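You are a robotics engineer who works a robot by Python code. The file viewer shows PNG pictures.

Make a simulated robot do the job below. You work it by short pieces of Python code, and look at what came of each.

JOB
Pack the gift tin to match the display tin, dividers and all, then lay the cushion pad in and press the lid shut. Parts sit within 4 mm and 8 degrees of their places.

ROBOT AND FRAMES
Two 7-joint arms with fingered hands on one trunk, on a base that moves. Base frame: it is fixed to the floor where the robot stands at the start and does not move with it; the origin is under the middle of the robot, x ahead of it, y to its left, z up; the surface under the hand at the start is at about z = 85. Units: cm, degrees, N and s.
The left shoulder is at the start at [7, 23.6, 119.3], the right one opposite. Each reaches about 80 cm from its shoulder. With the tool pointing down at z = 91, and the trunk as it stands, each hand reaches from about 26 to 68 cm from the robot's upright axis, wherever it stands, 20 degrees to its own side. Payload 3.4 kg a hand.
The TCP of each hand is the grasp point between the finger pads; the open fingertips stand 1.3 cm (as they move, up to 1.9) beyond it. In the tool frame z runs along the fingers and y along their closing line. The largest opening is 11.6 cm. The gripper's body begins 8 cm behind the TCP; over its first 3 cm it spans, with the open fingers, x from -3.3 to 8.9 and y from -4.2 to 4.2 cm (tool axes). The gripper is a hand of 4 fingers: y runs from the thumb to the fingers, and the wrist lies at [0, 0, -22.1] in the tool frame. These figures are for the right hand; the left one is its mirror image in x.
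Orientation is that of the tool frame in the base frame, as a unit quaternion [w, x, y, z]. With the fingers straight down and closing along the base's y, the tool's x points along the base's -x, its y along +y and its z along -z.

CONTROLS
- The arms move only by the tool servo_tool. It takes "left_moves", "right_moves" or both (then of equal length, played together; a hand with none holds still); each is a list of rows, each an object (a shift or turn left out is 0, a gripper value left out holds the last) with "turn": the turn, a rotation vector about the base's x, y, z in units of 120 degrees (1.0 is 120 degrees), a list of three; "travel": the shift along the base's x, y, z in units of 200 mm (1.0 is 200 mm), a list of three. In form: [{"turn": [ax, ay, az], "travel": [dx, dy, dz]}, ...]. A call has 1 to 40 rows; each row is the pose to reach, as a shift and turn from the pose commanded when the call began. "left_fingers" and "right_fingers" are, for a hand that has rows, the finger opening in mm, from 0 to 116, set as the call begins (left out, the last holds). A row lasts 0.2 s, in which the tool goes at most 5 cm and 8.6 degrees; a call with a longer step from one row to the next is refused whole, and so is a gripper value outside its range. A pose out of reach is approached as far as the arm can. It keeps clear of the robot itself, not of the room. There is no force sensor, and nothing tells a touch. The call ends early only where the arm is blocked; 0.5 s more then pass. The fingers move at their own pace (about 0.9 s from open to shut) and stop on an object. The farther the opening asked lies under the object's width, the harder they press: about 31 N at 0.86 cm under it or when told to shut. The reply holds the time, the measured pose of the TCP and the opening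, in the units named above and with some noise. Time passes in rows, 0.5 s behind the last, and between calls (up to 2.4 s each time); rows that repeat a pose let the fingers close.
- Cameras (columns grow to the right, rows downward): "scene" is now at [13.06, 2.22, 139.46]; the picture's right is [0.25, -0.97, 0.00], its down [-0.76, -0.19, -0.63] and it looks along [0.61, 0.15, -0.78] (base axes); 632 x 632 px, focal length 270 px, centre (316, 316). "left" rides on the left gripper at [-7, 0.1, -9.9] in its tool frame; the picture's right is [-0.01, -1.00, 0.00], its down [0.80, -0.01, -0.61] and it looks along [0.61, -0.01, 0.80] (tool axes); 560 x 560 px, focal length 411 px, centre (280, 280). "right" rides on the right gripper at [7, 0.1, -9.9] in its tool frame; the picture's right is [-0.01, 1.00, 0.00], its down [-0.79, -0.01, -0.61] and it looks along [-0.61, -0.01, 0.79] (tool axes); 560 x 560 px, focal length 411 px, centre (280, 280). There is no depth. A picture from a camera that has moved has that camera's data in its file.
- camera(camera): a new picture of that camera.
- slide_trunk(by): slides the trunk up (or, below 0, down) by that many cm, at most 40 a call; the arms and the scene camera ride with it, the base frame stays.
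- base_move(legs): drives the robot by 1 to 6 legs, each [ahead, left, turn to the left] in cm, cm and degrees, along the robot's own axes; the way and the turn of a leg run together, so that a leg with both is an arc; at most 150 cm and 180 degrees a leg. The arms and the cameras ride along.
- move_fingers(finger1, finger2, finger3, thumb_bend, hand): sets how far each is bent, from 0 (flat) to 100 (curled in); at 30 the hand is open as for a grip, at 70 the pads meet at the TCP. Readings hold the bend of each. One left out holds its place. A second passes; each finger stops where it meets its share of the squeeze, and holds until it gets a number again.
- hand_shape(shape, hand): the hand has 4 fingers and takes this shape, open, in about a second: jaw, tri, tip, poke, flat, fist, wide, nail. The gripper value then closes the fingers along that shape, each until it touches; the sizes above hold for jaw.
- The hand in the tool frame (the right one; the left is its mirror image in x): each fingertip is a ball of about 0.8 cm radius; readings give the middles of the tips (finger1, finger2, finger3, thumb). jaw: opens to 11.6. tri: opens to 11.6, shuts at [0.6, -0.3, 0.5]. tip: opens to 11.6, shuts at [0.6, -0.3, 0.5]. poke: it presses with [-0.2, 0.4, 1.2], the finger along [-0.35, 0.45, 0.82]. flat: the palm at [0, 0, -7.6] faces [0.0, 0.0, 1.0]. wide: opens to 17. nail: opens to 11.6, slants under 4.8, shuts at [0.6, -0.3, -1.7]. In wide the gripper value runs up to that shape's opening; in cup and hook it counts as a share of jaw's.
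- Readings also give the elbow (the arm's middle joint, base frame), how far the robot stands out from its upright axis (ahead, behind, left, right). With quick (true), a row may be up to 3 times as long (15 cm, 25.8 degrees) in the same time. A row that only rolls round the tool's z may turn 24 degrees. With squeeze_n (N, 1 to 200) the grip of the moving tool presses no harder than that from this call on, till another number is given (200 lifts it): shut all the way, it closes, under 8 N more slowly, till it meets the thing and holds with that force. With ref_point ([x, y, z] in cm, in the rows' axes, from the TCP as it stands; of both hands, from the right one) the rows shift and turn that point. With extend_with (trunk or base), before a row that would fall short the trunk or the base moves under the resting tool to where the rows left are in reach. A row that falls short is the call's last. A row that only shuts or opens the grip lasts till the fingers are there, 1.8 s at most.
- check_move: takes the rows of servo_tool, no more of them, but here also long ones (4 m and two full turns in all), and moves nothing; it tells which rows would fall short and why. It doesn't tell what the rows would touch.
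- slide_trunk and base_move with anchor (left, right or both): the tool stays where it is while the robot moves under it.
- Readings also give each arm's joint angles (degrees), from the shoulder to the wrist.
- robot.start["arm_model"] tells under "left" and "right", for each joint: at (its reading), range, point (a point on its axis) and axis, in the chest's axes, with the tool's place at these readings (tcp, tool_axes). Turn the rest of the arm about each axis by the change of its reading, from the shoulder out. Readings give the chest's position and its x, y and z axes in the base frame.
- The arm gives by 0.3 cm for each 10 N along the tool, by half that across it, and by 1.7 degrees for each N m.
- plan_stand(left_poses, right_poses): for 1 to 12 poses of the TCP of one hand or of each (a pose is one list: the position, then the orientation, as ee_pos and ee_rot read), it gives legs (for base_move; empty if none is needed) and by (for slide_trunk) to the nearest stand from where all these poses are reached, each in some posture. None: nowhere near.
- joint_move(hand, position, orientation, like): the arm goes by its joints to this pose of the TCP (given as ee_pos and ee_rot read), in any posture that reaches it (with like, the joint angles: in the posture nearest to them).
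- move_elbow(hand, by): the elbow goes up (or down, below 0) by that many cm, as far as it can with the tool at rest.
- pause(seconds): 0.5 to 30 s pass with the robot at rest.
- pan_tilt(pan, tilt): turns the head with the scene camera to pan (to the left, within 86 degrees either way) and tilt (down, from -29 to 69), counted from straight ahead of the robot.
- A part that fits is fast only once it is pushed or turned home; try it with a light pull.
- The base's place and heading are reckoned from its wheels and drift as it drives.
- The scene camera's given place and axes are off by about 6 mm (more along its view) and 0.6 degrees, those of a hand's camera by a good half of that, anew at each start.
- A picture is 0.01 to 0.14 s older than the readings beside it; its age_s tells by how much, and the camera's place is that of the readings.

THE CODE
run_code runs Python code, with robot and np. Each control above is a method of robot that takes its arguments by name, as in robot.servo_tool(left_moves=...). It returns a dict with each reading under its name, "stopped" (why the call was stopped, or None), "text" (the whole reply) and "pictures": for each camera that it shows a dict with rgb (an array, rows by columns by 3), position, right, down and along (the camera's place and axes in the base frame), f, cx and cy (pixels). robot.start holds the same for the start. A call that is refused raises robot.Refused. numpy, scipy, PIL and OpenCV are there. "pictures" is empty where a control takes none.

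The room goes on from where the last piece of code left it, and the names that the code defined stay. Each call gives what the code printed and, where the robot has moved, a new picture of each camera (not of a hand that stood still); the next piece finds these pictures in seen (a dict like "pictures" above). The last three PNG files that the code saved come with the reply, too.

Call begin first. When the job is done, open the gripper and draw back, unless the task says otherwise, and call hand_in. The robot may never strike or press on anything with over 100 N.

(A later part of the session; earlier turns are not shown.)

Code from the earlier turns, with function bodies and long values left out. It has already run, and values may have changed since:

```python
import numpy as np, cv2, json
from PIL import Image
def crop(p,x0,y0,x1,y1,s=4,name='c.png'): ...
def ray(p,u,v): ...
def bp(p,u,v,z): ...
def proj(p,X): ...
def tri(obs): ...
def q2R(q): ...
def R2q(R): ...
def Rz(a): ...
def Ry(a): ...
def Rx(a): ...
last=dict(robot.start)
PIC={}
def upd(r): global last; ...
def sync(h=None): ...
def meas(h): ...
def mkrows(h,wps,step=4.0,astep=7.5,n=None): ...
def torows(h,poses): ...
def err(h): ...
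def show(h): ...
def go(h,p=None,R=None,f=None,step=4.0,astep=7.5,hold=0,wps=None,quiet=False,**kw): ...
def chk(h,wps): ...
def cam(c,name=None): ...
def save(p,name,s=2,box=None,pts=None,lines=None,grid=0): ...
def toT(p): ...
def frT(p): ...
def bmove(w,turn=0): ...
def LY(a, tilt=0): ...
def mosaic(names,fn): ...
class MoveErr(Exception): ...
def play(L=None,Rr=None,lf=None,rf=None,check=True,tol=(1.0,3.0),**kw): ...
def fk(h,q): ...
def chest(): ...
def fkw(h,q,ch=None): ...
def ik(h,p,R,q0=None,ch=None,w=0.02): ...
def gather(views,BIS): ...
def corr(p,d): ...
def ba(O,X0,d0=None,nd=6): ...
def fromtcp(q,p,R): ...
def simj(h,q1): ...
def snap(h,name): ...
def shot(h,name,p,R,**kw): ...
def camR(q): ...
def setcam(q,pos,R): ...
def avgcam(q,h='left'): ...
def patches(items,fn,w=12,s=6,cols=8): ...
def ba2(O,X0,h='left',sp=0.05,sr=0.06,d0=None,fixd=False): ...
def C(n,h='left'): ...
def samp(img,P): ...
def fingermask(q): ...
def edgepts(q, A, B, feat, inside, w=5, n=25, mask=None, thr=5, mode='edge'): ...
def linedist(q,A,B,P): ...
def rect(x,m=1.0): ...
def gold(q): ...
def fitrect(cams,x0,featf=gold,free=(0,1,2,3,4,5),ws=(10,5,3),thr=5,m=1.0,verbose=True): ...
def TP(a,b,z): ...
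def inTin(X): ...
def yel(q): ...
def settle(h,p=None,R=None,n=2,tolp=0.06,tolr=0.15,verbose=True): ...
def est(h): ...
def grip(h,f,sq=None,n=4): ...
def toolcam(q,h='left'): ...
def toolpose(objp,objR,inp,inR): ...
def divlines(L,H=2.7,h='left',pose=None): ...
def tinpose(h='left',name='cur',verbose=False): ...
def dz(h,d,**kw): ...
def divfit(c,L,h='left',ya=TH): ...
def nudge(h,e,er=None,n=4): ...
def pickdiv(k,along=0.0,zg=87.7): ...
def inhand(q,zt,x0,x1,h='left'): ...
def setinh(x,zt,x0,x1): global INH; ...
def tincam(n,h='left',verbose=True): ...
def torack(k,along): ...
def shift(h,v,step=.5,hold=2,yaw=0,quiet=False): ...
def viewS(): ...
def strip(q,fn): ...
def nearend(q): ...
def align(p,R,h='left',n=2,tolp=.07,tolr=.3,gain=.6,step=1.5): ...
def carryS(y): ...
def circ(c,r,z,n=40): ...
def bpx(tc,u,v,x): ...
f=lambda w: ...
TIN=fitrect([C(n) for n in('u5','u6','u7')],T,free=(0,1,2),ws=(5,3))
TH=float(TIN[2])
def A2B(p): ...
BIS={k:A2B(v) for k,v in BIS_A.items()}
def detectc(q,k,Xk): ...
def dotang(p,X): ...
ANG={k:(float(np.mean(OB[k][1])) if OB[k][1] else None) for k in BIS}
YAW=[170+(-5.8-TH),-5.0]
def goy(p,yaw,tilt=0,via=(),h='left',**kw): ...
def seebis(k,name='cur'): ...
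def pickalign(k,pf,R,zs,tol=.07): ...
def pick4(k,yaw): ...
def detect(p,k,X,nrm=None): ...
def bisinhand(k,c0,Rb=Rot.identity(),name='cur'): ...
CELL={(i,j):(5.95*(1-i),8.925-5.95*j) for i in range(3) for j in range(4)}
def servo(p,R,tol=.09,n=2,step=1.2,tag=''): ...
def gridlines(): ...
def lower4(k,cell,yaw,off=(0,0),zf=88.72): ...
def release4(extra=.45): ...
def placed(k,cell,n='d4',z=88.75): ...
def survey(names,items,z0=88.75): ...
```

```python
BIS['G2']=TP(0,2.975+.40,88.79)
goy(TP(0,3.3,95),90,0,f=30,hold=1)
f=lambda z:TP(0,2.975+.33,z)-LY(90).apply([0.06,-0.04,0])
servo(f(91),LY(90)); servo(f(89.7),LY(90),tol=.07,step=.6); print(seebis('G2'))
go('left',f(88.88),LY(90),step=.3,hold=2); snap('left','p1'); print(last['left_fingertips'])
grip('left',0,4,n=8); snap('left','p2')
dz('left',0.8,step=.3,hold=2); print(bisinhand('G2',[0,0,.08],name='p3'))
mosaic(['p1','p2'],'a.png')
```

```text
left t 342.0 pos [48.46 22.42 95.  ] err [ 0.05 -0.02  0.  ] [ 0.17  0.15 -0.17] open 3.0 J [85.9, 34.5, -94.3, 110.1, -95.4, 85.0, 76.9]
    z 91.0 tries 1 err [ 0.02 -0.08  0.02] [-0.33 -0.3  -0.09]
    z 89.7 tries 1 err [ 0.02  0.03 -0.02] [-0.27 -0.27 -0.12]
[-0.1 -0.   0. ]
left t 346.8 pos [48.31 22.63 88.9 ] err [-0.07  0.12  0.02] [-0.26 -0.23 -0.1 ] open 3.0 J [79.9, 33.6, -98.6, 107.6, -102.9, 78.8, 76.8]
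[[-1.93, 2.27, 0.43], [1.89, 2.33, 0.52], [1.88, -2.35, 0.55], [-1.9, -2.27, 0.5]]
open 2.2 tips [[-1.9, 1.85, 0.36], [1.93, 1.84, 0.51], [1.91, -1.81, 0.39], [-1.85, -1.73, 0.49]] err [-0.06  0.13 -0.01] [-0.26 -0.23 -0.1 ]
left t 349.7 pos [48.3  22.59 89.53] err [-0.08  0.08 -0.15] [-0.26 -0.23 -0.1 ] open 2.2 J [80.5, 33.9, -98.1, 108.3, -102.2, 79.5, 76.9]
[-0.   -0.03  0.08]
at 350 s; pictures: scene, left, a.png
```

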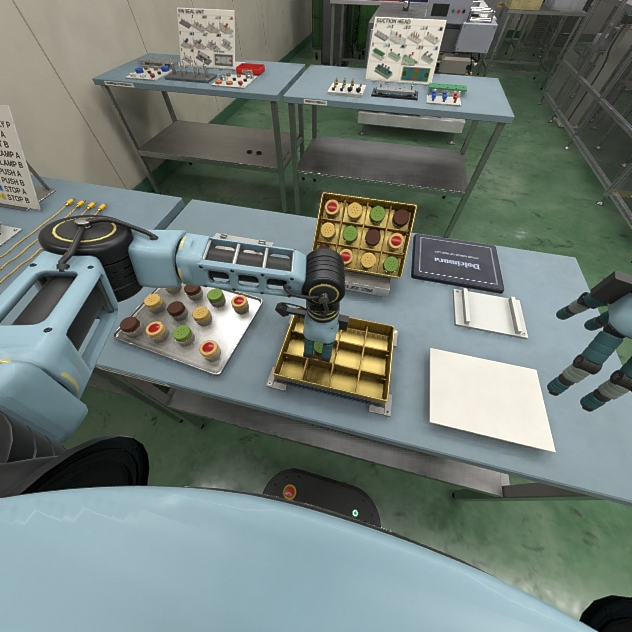

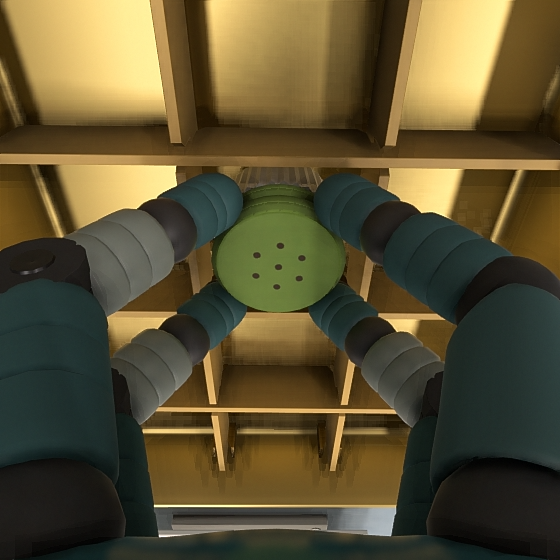

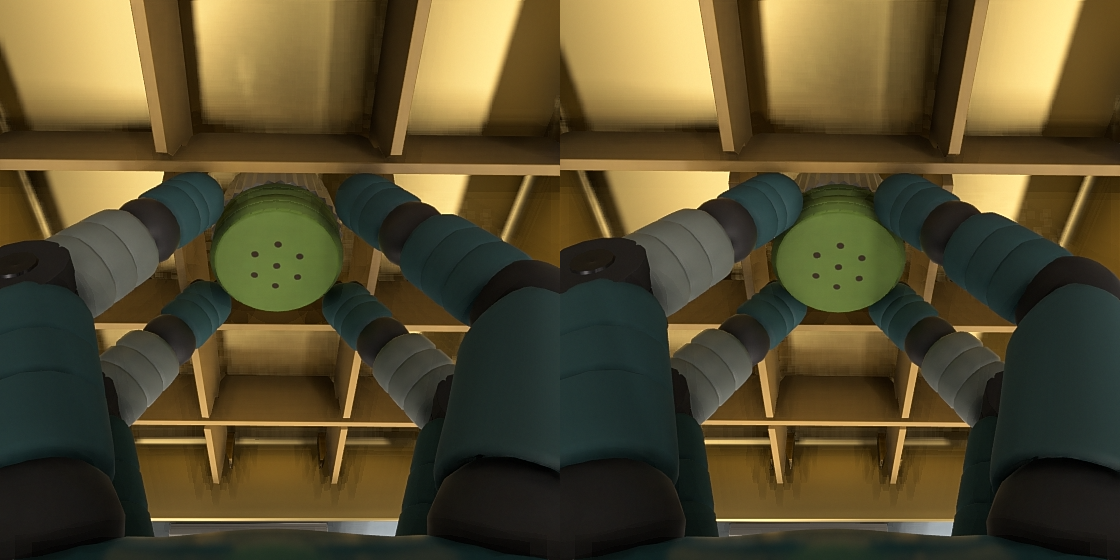

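```python
def release4():
    grip('left',30,n=4); snap('left','d3')
    dz('left',0.45,step=.45,quiet=True); dz('left',0.6,step=.3,f=34,quiet=True); dz('left',5,step=2,hold=1,quiet=True); grip('left',60,n=3); snap('left','d4')
f=lambda z:TP(0,2.975+.02,z)-LY(90).apply([0.0,-0.03,0])
servo(f(89.6),LY(90),step=.3)
go('left',f(88.84),LY(90),step=.3,hold=2); snap('left','d2')
release4()
for n in('d2','d3','d4'): print(placed('G2',(1,1),n,88.79))
mosaic(['d3','d4'],'a.png')
```

```text
z 89.6 tries 1 err [-0.08  0.01  0.  ] [ 0.36 -0.1  -0.06]
left t 352.8 pos [48.41 22.15 88.9 ] err [0.07 0.01 0.06] [ 0.4  -0.11 -0.1 ] open 2.09 J [79.8, 32.5, -98.6, 107.0, -102.9, 79.4, 77.3]
open 3.03 tips [[-1.93, 2.27, 0.37], [1.88, 2.21, 0.4], [1.96, -2.33, 0.39], [-1.89, -2.25, 0.35]] err [-0.17 -0.02  0.1 ] [ 0.4  -0.11 -0.1 ]
open 5.89 tips [[-1.87, 3.88, 0.46], [1.94, 3.78, 0.37], [1.95, -3.82, 0.51], [-1.94, -3.74, 0.31]] err [ 0.03  0.   -0.15] [ 0.4  -0.11 -0.1 ]
(array([-0.01,  0.07]), np.float64(-4.55366183565372))
(array([-0.17, -0.05]), np.float64(-4.55366183565372))
(array([-0.07, -0.06]), np.float64(-4.55366183565372))
at 358 s; pictures: scene, left, a.png
```

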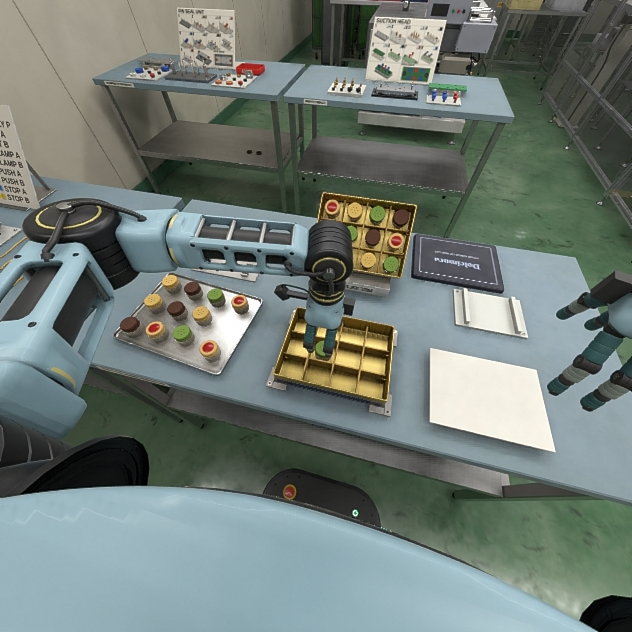

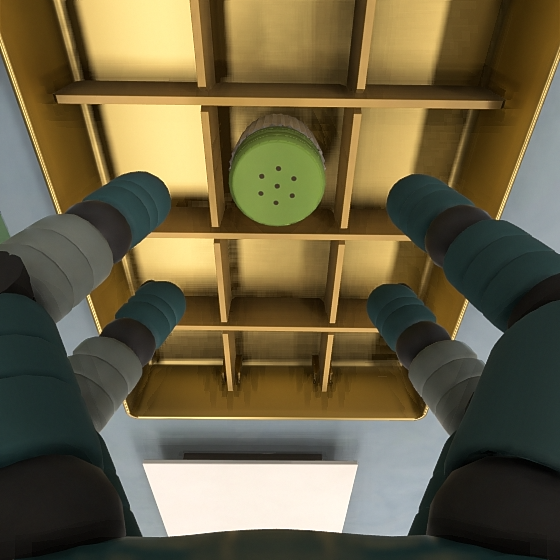

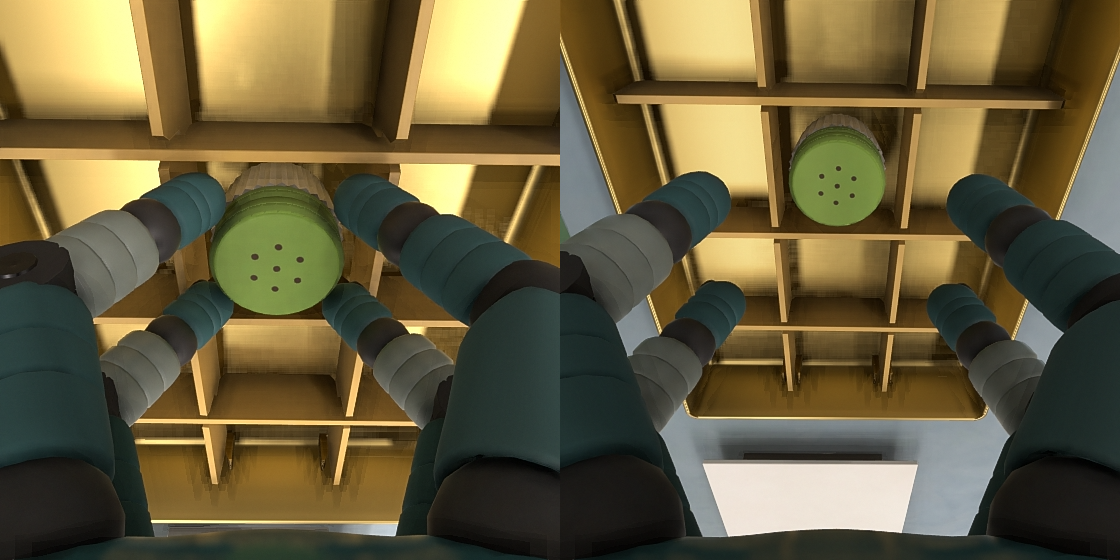

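```python
def pickyaw(k,yaw,pref):
    if ANG[k] is None: return pref
    D=(TH+90-ANG[k]); y=yaw-D; return y+60*np.round((pref-y)/60)
def pick4(k,yaw):
    c=BIS[k]
    goy(np.r_[c[:2],96],yaw,0,f=38,step=3.5,hold=1,quiet=True)
    pickalign(k,lambda z:np.r_[c[:2],z],LY(yaw),[91.0,88.85]); snap('left','p1')
    grip('left',0,4,n=8); snap('left','p2')
    dz('left',1.2,step=.6,quiet=True); dz('left',5,step=2,quiet=True)
    o=bisinhand(k,[0,0,.05]); print('  lifted',o,last['left_opening'])
    if o is None or np.abs(o[:2]).max()>.3 or not 1.8<last['left_opening']<2.6: raise MoveErr('pick')
def do4(k,cell,yaw,off=(0,0),pref=None):
    pick4(k,pickyaw(k,yaw,pref if pref is not None else yaw+15))
    x,y=CELL[cell]; goy(TP(x,y,95),yaw,0,step=3,hold=1,quiet=True)
    lower4(k,cell,yaw,off,zf=88.83); release4(); print(k,cell,'placed',placed(k,cell,'d4',88.79))
    DONE.append((k,cell))
DONE=[('G2',(1,1))]
do4('B2',(1,2),90); mosaic(['p2','d2','d3','d4'],'a.png')
```

```text
z 91.0 seen [-0.03 -0.08] err [-0.04 -0.03 -0.1 ] [-0.09  0.3  -0.12]
  z 88.85 seen [-0.05 -0.1 ] err [-0.05 -0.02 -0.01] [-0.14  0.38 -0.09]
open 2.04 tips [[-1.93, 1.76, 0.47], [1.9, 1.88, 0.44], [1.85, -1.77, 0.38], [-1.96, -1.66, 0.43]] err [-0.09  0.01 -0.02] [-0.12  0.34 -0.11]
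  lifted [0.02 0.02 0.05] 2.03
  in hand [0.02 0.02 0.03]
    z 92.5 tries 0 err [-0.06 -0.   -0.03] [ 0.08 -0.06  0.14]
    z 90.4 tries 1 err [ 0.01 -0.02  0.  ] [ 0.08 -0.03  0.11]
left t 378.0 pos [47.61 16.32 88.84] err [-0.01  0.08  0.01] [0.   0.   0.15] open 2.05 J [75.6, 21.2, -94.1, 98.9, -105.0, 83.1, 80.2]
  in hand [ 0.02 -0.    0.03] [[-1.9, 1.78, 0.42], [1.9, 1.88, 0.44], [1.85, -1.77, 0.38], [-1.96, -1.66, 0.43]]
open 2.9 tips [[-1.98, 2.32, 0.44], [1.96, 2.24, 0.48], [1.94, -2.31, 0.55], [-1.89, -2.29, 0.52]] err [0.01 0.09 0.03] [ 0.08 -0.09  0.15]
open 5.93 tips [[-1.91, 3.68, 0.46], [1.88, 3.64, 0.48], [1.94, -3.68, 0.47], [-1.8, -3.78, 0.47]] err [-0.02 -0.18  0.03] [ 0.08 -0.09  0.15]
B2 (1, 2) placed (array([-0.08,  0.02]), np.float64(9.44633816434628))
at 384 s; pictures: scene, left, a.png
```

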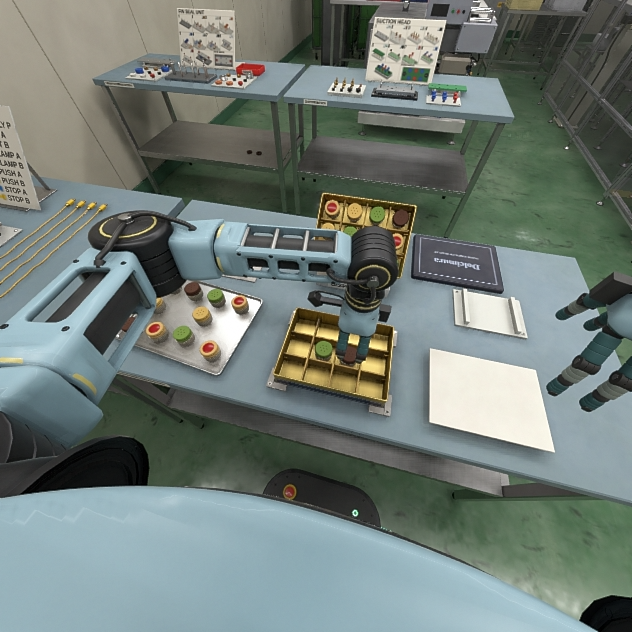

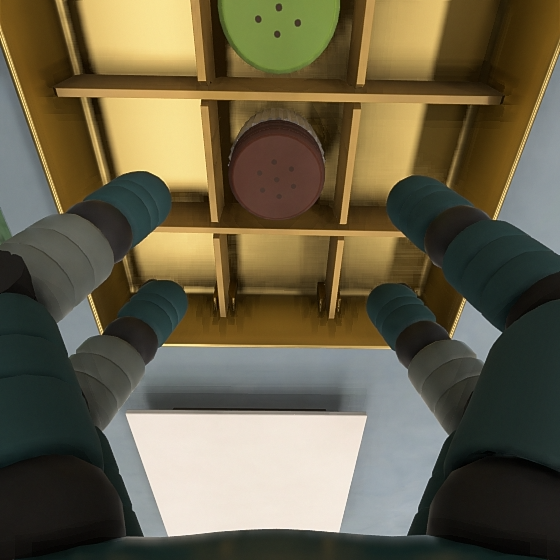

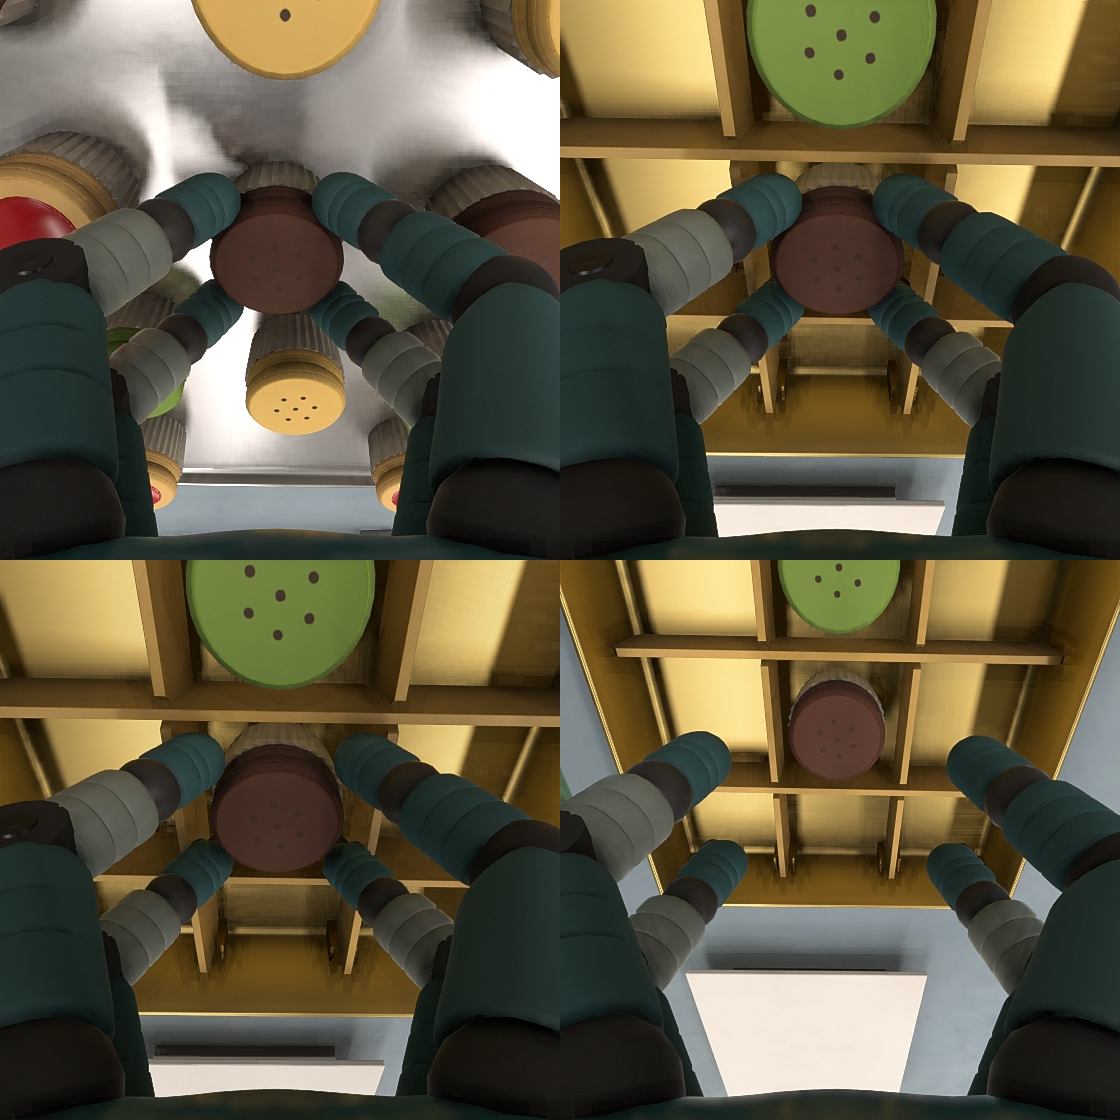

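```python
for n in('p1','p2','d2','d3'):
    t_=toolcam(PIC[n]); d=detect(t_,'B2',np.array([0,0,0.05])); print(n,bp(t_,*d,0.05),detect.ang,detect.sc)
Image.fromarray(np.hstack([cv2.resize(np.clip(PIC[n]['rgb'][190:330,200:350]*2.0,0,255).astype(np.uint8),None,fx=3,fy=3,interpolation=cv2.INTER_CUBIC) for n in('p1','p2','d3')])).save('a.png')
```

```text
p1 [-0.   -0.05  0.05] 0.0 0.9415611545191058
p2 [0.02 0.02 0.05] 56.0 0.944125736280488
d2 [ 0.05 -0.    0.05] 54.0 0.9310746512681564
d3 [-0.05  0.02  0.05] 52.0 0.9403271982281228
at 384 s; pictures: a.png
```

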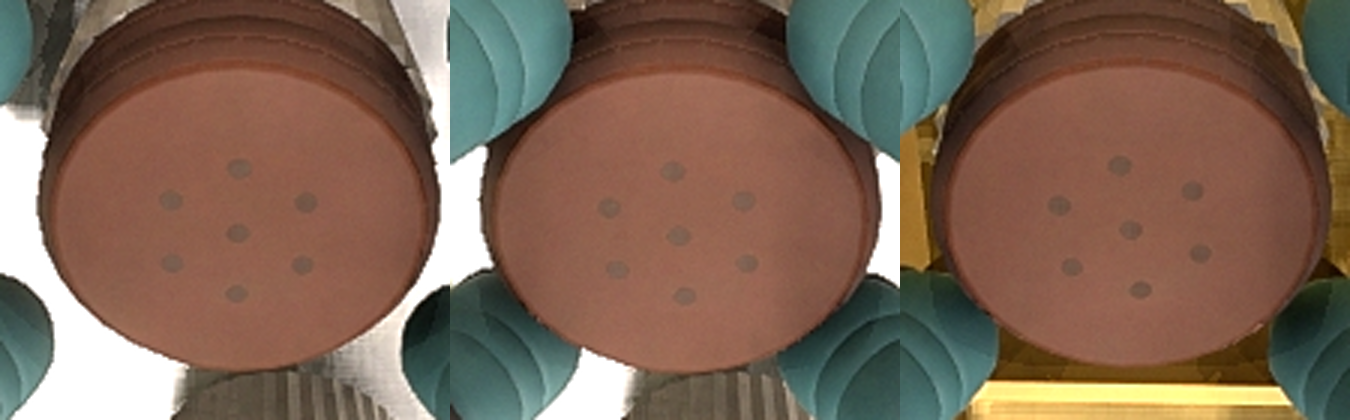

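```python
def regrip(k,cell,yaw,cur,dyaw=0,off=(0,0),lim=.33):
    x,y=CELL[cell]; c=np.clip(cur,-lim,lim); R=LY(yaw-dyaw/2)
    goy(TP(x,y,94),yaw-dyaw/2,0,f=31,hold=1,quiet=True)
    f=lambda z:TP(x+c[0],y+c[1],z)-R.apply([0.03,-0.02,0])
    servo(f(91),R); servo(f(89.7),R,tol=.07,step=.6)
    go('left',f(88.88),R,step=.3,hold=2,quiet=True); snap('left','p1')
    grip('left',0,4,n=8); dz('left',0.7,step=.3,hold=1,quiet=True); o=bisinhand(k,[0,0,.08],name='p2'); print(o,detect.ang); o[2]=0
    R=LY(yaw+dyaw/2); YAW[0]=yaw+dyaw/2
    f=lambda z:TP(x+off[0],y+off[1],z)-R.apply(o)
    servo(f(89.6),R,step=.3); go('left',f(88.85),R,step=.3,hold=2,quiet=True); snap('left','d2')
    release4(); print(k,cell,'placed',placed(k,cell,'d4',88.79))
regrip('B2',(1,2),90,(-.08,.02),dyaw=-9)
do4('Y3',(1,0),90,off=(0,-.13)); mosaic(['p2','d2','d3','d4'],'a.png')
```

```text
z 91.0 tries 1 err [ 0.   -0.02 -0.03] [0.26 0.08 0.07]
    z 89.7 tries 1 err [ 0.05 -0.04  0.04] [-0.18  0.04  0.02]
open 2.16 tips [[-1.94, 1.62, 0.38], [1.91, 1.8, 0.38], [1.95, -1.98, 0.45], [-1.86, -1.77, 0.39]] err [ 0.03  0.09 -0.18] [-0.16  0.    0.03]
[ 0.05 -0.08  0.08] 54.0
    z 89.6 tries 0 err [-0.01  0.02  0.  ] [0.01 0.17 0.18]
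open 3.02 tips [[-1.85, 2.28, 0.5], [1.97, 2.22, 0.42], [1.87, -2.34, 0.39], [-1.85, -2.23, 0.4]] err [-0.    0.02  0.12] [-0.14  0.18  0.18]
open 5.97 tips [[-1.89, 3.87, 0.53], [1.95, 3.84, 0.37], [1.95, -3.78, 0.45], [-1.85, -3.8, 0.41]] err [0.08 0.13 0.08] [0.02 0.16 0.18]
B2 (1, 2) placed (array([-0.03,  0.05]), np.float64(5.44633816434628))
  z 91.0 seen [ 0.02 -0.02] err [-0.01 -0.12 -0.03] [-0.39  0.08 -0.07]
  z 91.0 seen [-0.05 -0.  ] err [-0.03  0.02  0.01] [ 0.13  0.02 -0.12]
  z 88.85 seen [-0.03 -0.03] err [-0.02  0.12  0.12] [ 0.09  0.17 -0.11]
  z 88.85 seen [-0.08 -0.03] err [-0.02 -0.04 -0.01] [ 0.04  0.06 -0.09]
open 2.13 tips [[-1.89, 1.76, 0.43], [1.92, 1.82, 0.44], [1.92, -1.78, 0.41], [-1.88, -1.79, 0.39]] err [-0.07 -0.02  0.  ] [-0.   -0.   -0.12]
  lifted [ 0.02 -0.03  0.05] 2.13
  in hand [-0.   -0.    0.03]
    z 92.5 tries 0 err [-0.07 -0.05  0.11] [-0.06 -0.05  0.11]
    z 90.4 tries 0 err [-0.01  0.07  0.1 ] [-0.08 -0.14  0.08]
left t 418.8 pos [49.21 27.89 88.88] err [0.09 0.   0.05] [-0.01 -0.16  0.07] open 2.09 J [75.2, 44.3, -93.2, 112.3, -105.3, 81.4, 70.6]
  in hand [-0.   -0.03  0.03] [[-1.89, 1.76, 0.43], [1.92, 1.82, 0.44], [1.85, -1.79, 0.4], [-1.88, -1.74, 0.42]]
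open 3.08 tips [[-1.84, 2.31, 0.37], [1.94, 2.24, 0.37], [1.91, -2.29, 0.5], [-1.92, -2.18, 0.51]] err [0.08 0.01 0.05] [-0.01 -0.16  0.07]
open 5.92 tips [[-1.92, 3.67, 0.35], [1.92, 3.75, 0.44], [1.86, -3.81, 0.45], [-1.76, -3.86, 0.42]] err [-0.09  0.05  0.09] [-0.01 -0.16  0.07]
Y3 (1, 0) placed (array([-0.01, -0.13]), np.float64(-2.5536618356537204))
at 424 s; pictures: scene, left, a.png
```

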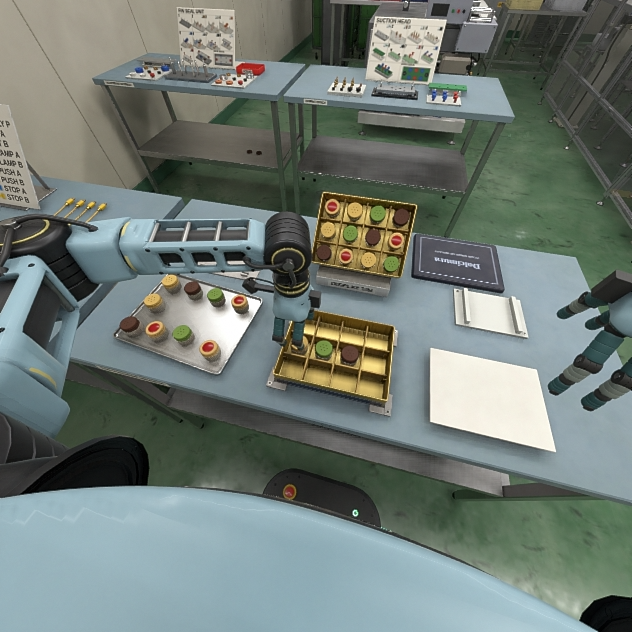

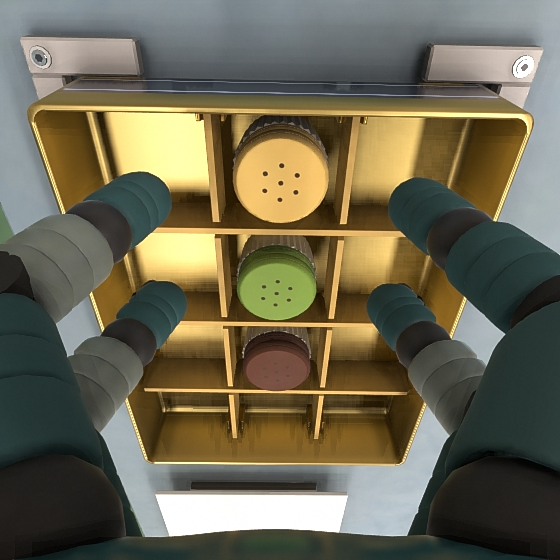

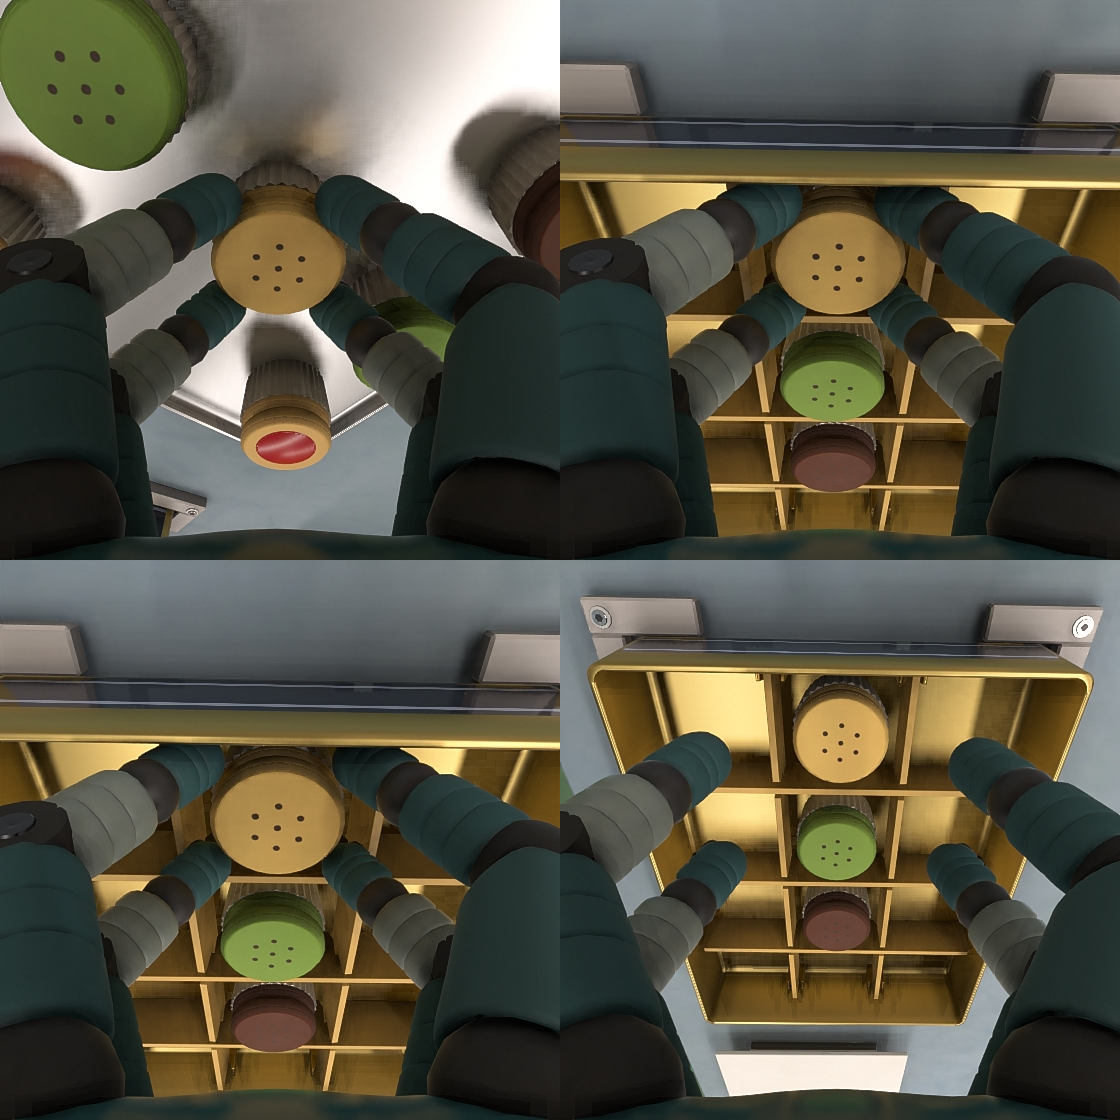

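```python
do4('R3',(1,3),90,off=(0,.13)); mosaic(['p2','d2','d3','d4'],'a.png')
do4('Y1',(0,1),0,off=(-.13,0),pref=45); mosaic(['p2','d2','d3','d4'],'b.png')
```

```text
z 91.0 seen [-0.    0.08] err [ 0.17  0.09 -0.03] [-0.06 -0.13  0.01]
  z 91.0 seen [ 0.   -0.04] err [ 0.   -0.05  0.09] [-0.13 -0.18 -0.04]
  z 88.85 seen [ 0.02 -0.01] err [-0.03 -0.04  0.  ] [-0.18 -0.13 -0.03]
open 2.26 tips [[-1.9, 1.88, 0.47], [1.87, 1.75, 0.43], [1.92, -1.79, 0.49], [-1.8, -2.02, 0.43]] err [-0.01  0.    0.05] [-0.15 -0.17 -0.01]
  lifted [-0.07 -0.06  0.05] 2.26
  in hand [-0.09 -0.07  0.03]
    z 92.5 tries 1 err [-0.04  0.08 -0.05] [ 0.02 -0.04  0.08]
    z 90.4 tries 1 err [-0.03  0.03  0.08] [ 0.03 -0.04  0.13]
left t 444.8 pos [46.72 10.21 88.85] err [-0.04 -0.15  0.02] [0.   0.   0.07] open 2.32 J [76.3, 9.2, -94.0, 88.9, -103.7, 83.7, 82.1]
  in hand [-0.08 -0.08  0.03] [[-1.9, 1.74, 0.39], [1.87, 1.75, 0.43], [1.84, -1.78, 0.49], [-1.87, -1.92, 0.42]]
open 3.02 tips [[-1.91, 2.32, 0.53], [1.88, 2.33, 0.38], [1.87, -2.36, 0.52], [-1.85, -2.3, 0.43]] err [-0.04 -0.15  0.03] [0.   0.   0.07]
open 5.93 tips [[-1.82, 3.83, 0.51], [1.9, 3.77, 0.35], [1.87, -3.76, 0.47], [-1.97, -3.79, 0.39]] err [ 0.1  -0.    0.04] [0.   0.   0.07]
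R3 (1, 3) placed (array([-0.01,  0.03]), None)
  z 91.0 seen [-0.05  0.  ] err [ 0.08  0.11 -0.12] [-0.17  0.1  -0.26]
  z 91.0 seen [0.02 0.07] err [ 0.01  0.04 -0.  ] [-0.19  0.18 -0.16]
  z 88.85 seen [0.   0.05] err [ 0.03 -0.04  0.05] [-0.23  0.17 -0.18]
open 2.12 tips [[-1.86, 1.75, 0.52], [1.96, 1.82, 0.49], [1.87, -1.91, 0.42], [-1.85, -1.82, 0.41]] err [-0.02 -0.05  0.09] [-0.2   0.16 -0.23]
  lifted [-0.   -0.03  0.05] 2.12
  in hand [-0.   -0.    0.03]
    z 92.5 tries 1 err [-0.06  0.05 -0.01] [-0.06  0.07  0.24]
    z 90.4 tries 2 err [-0.01  0.11 -0.02] [-0.01  0.11 -0.26]
left t 474.0 pos [54.   21.27 88.86] err [-0.14 -0.09  0.03] [ 0.01  0.11 -0.24] open 2.09 J [76.1, 27.8, -92.7, 91.8, -102.7, 81.2, -24.0]
  in hand [-0.   -0.03  0.03] [[-1.94, 1.71, 0.54], [1.84, 1.75, 0.36], [1.95, -1.79, 0.51], [-1.95, -1.76, 0.48]]
open 2.79 tips [[-1.85, 2.01, 0.51], [1.8, 2.12, 0.41], [1.96, -2.26, 0.54], [-1.98, -2.17, 0.43]] err [-0.03 -0.03 -0.21] [ 0.01  0.11 -0.24]
open 5.95 tips [[-1.89, 3.71, 0.45], [1.86, 3.8, 0.5], [1.9, -3.8, 0.47], [-1.91, -3.78, 0.35]] err [-0.06 -0.06  0.1 ] [ 0.01  0.11 -0.24]
Y1 (0, 1) placed (array([-0.27, -0.06]), np.float64(1.4463381643462796))
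at 479 s; pictures: scene, left, a.png, b.png
```

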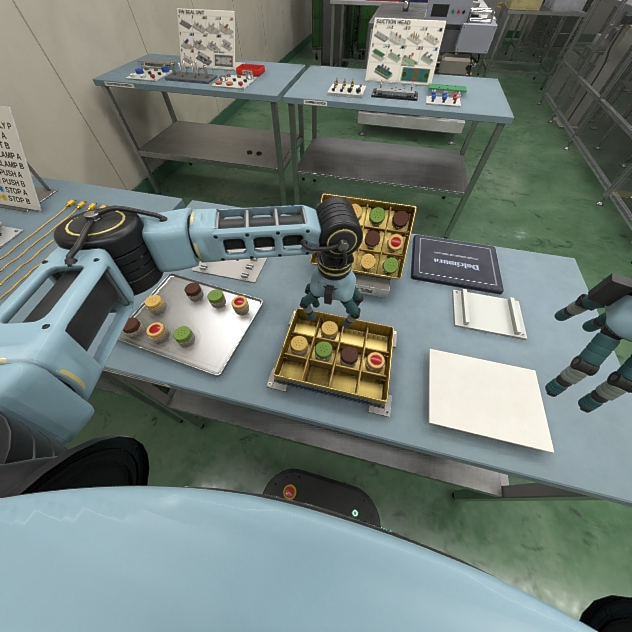

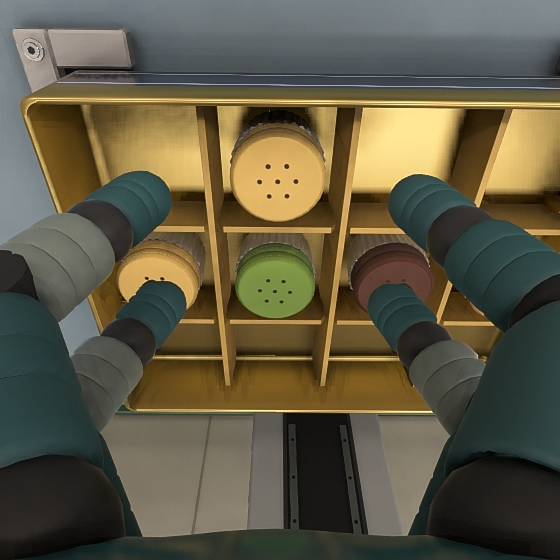

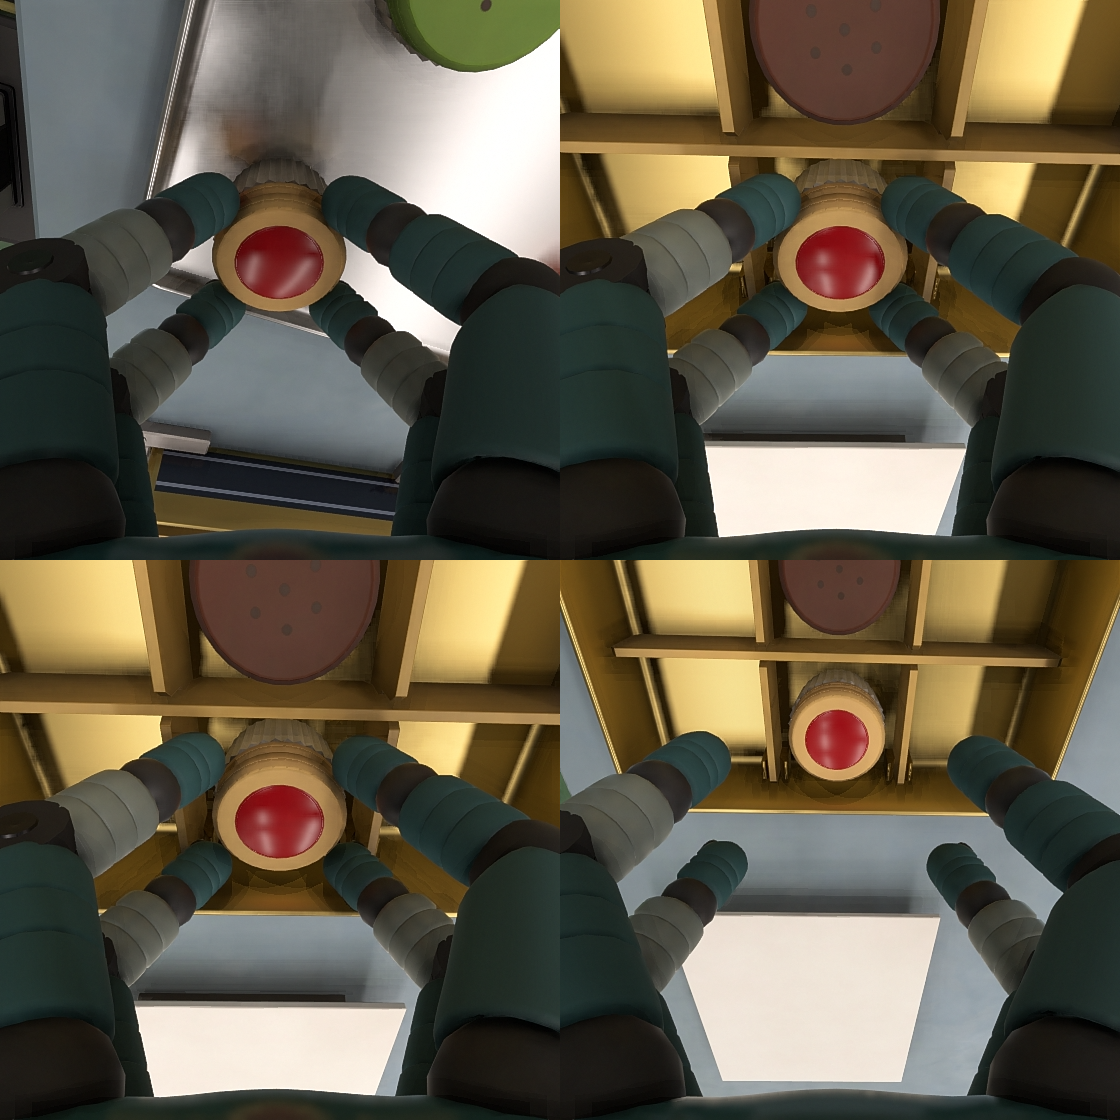

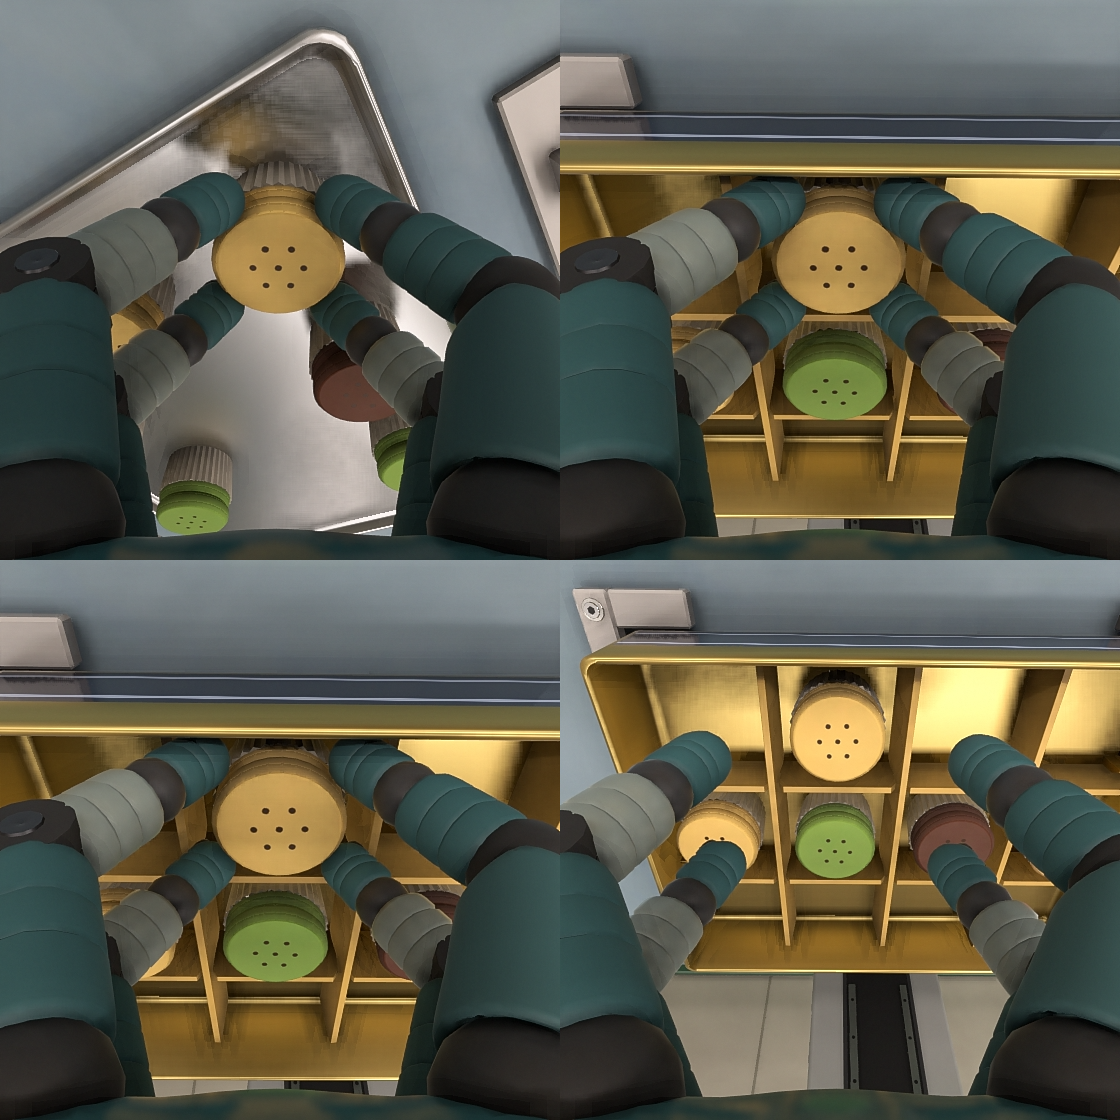

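```python
goy(TP(2,0,100),0,-15,f=116,hold=3,quiet=True); snap('left','v3')
goy(TP(0,1,101),90,-15,hold=3,quiet=True); snap('left','v4')
goy(TP(-2,0,100),175,-12,hold=3,quiet=True); snap('left','v5')
for n in('u5','u6','u7','v1','v2','v3','v4','v5'):
    print(n,(fitrect([C(n)],TIN,free=(0,1,2),ws=(6,3),verbose=False)-TIN)[:3])
T=fitrect([C(n) for n in('u5','u6','u7','v1','v2','v3','v4','v5')],TIN,free=(0,1,2,3,4,5),ws=(5,3)); print(T,T-TIN)
survey(['v3','v4','v5'],DONE)
save(C('v3'),'a.png',2,(0,0,560,480),lines=gridlines(),pts=[TP(*CELL[c],88.79) for k,c in DONE])
```

```text
u5 [ 0.02  0.04 -0.  ]
u6 [-0.02  0.02 -0.05]
u7 [ 0.06 -0.05 -0.07]
v1 [ 0.1   0.02 -0.01]
v2 [ 0.08 -0.11  0.07]
v3 [ 0.05 -0.   -0.05]
v4 [ 0.03 -0.03 -0.08]
v5 [-0.03 -0.06  0.03]
[(0, 25, -0.5), (2, 15, -0.5), (3, 25, -1.0), (0, 25, -0.3), (1, 25, -0.9), (2, 25, 0.2), (1, 25, 0.9), (2, 25, 0.5), (3, 25, 0.3), (0, 21, 0.6), (2, 22, -0.9), (0, 23, 1.0), (1, 13, 1.4), (2, 3, 0.0), (3, 25, 0.1), (0, 25, -0.2), (1, 25, 0.0), (2, 12, -0.2), (3, 11, -0.5), (0, 23, 0.3), (1, 23, 0.1), (2, 25, 0.5), (0, 25, -0.3), (1, 24, -0.5), (2, 15, 0.4), (3, 14, 1.2)]
[48.   19.14 -7.41 18.21 24.04 89.44] [ 0.02 -0.03  0.03  0.08  0.07 -0.1 ]
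G2 (1, 1) off [-0.09 -0.03 88.72] n 3 res 1.0 dots -5.0
B2 (1, 2) off [-0.03 -0.04 88.74] n 3 res 0.6 dots 5.0
Y3 (1, 0) off [ 0.02 -0.11 88.75] n 3 res 1.0 dots -3.0
R3 (1, 3) off [-0.02 -0.02 88.7 ] n 3 res 0.6 dots None
Y1 (0, 1) off [-0.22 -0.13 88.73] n 3 res 1.0 dots 1.0
at 487 s; pictures: scene, left, a.png
```

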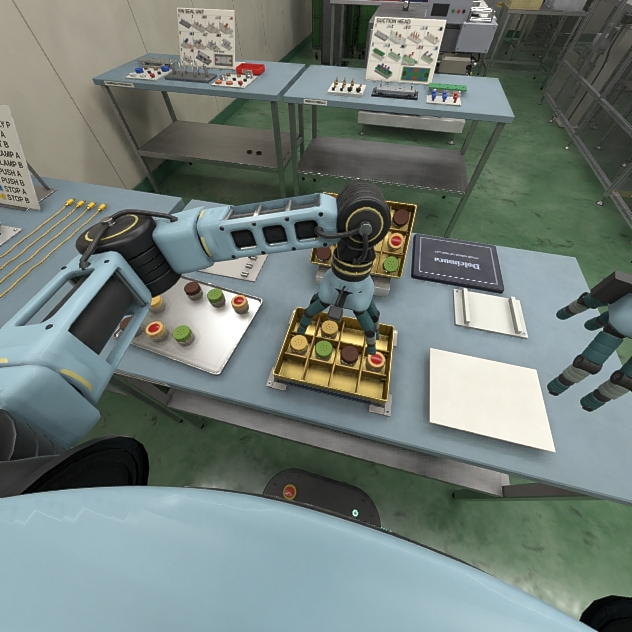

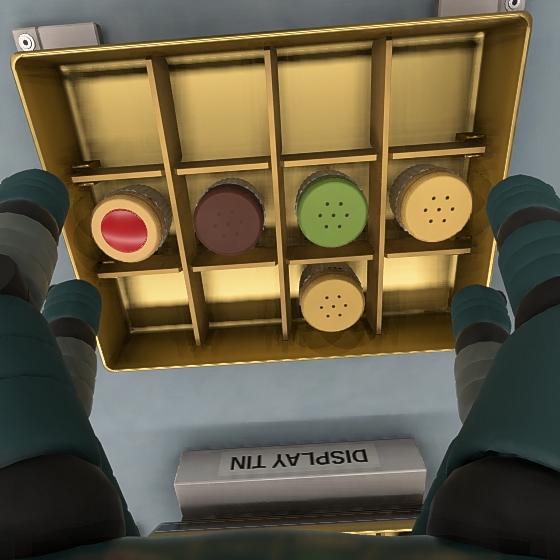

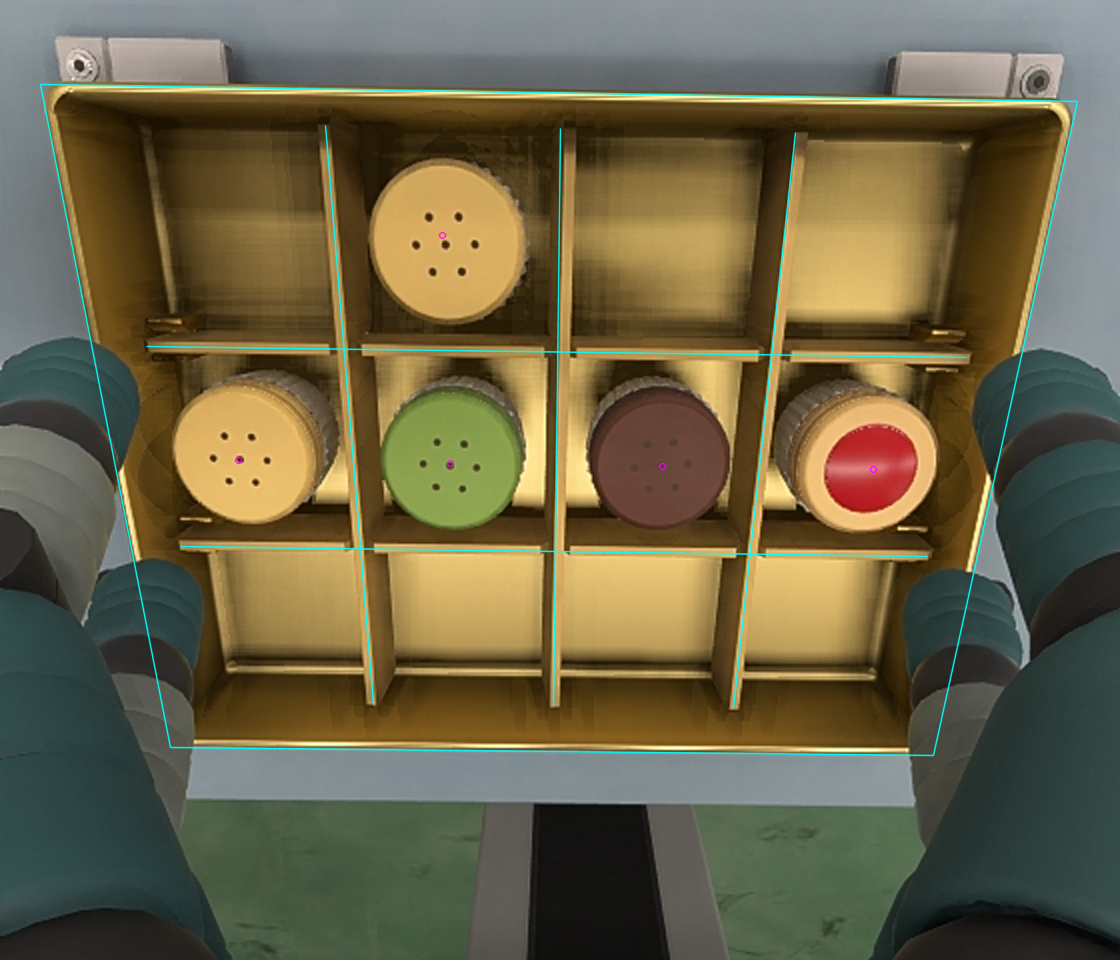

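```python
TIN[0]+=0.03; TIN[1]-=0.02
regrip('Y1',(0,1),0,(-.24,-.09),off=(-.04,0.03))
do4('G1',(0,2),0,off=(-.05,0),pref=45); mosaic(['p2','d2','d3','d4'],'b.png')
```

```text
z 91.0 tries 1 err [ 0.    0.04 -0.05] [-0.2   0.03  0.1 ]
    z 89.7 tries 1 err [ 0.03 -0.03  0.04] [-0.21  0.08  0.05]
open 2.1 tips [[-1.86, 1.91, 0.43], [1.95, 1.79, 0.43], [1.89, -1.74, 0.41], [-1.89, -1.76, 0.32]] err [ 0.14 -0.14  0.03] [-0.23  0.01 -0.01]
[-0.    0.05  0.08] 26.0
    z 89.6 tries 2 err [-0.08  0.11  0.  ] [-0.19  0.01  0.03]
open 2.87 tips [[-1.95, 2.31, 0.47], [1.87, 2.35, 0.49], [1.87, -2.17, 0.35], [-1.89, -2.19, 0.5]] err [-0.17  0.01  0.15] [ 0.44 -0.37  0.11]
open 5.92 tips [[-1.88, 3.81, 0.53], [1.88, 3.69, 0.5], [1.87, -3.87, 0.52], [-1.9, -3.84, 0.47]] err [-0.11  0.03 -0.06] [ 0.44 -0.37  0.11]
Y1 (0, 1) placed (array([-0.06,  0.09]), np.float64(3.4463381643462796))
  z 91.0 seen [0.   0.02] err [-0.02 -0.08 -0.03] [ 0.47  0.   -0.19]
  z 88.85 seen [-0.   0.1] err [ 0.01  0.02 -0.06] [ 0.46  0.07 -0.21]
open 2.04 tips [[-1.8, 1.88, 0.37], [1.88, 1.9, 0.42], [1.94, -1.73, 0.47], [-1.91, -1.67, 0.5]] err [ 0.03  0.03 -0.04] [ 0.51 -0.03 -0.29]
  lifted [-0.    0.12  0.05] 1.96
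  in hand [-0.03  0.12  0.03]
    z 92.5 tries 1 err [ 0.04 -0.07 -0.01] [ 0.22 -0.08 -0.18]
    z 90.4 tries 0 err [ 0.    0.02 -0.07] [ 0.18 -0.1  -0.2 ]
left t 528.8 pos [53.51 15.25 88.87] err [ 0.07 -0.06  0.04] [ 0.23 -0.01 -0.24] open 2.13 J [77.4, 16.3, -93.7, 83.5, -101.6, 81.6, -20.7]
  in hand [-0.03  0.1   0.03] [[-1.8, 1.88, 0.37], [1.82, 1.85, 0.41], [1.89, -1.68, 0.39], [-1.92, -1.74, 0.38]]
open 2.92 tips [[-1.83, 2.19, 0.38], [1.85, 2.19, 0.4], [1.97, -2.2, 0.55], [-1.95, -2.16, 0.46]] err [ 0.06 -0.06  0.05] [ 0.23 -0.01 -0.24]
open 5.9 tips [[-1.87, 3.82, 0.37], [1.89, 3.78, 0.41], [1.89, -3.82, 0.54], [-1.92, -3.8, 0.45]] err [ 0.02 -0.07 -0.06] [ 0.23 -0.01 -0.24]
G1 (0, 2) placed (array([-0.05, -0.01]), np.float64(1.4463381643462796))
at 534 s; pictures: scene, left, b.png
```

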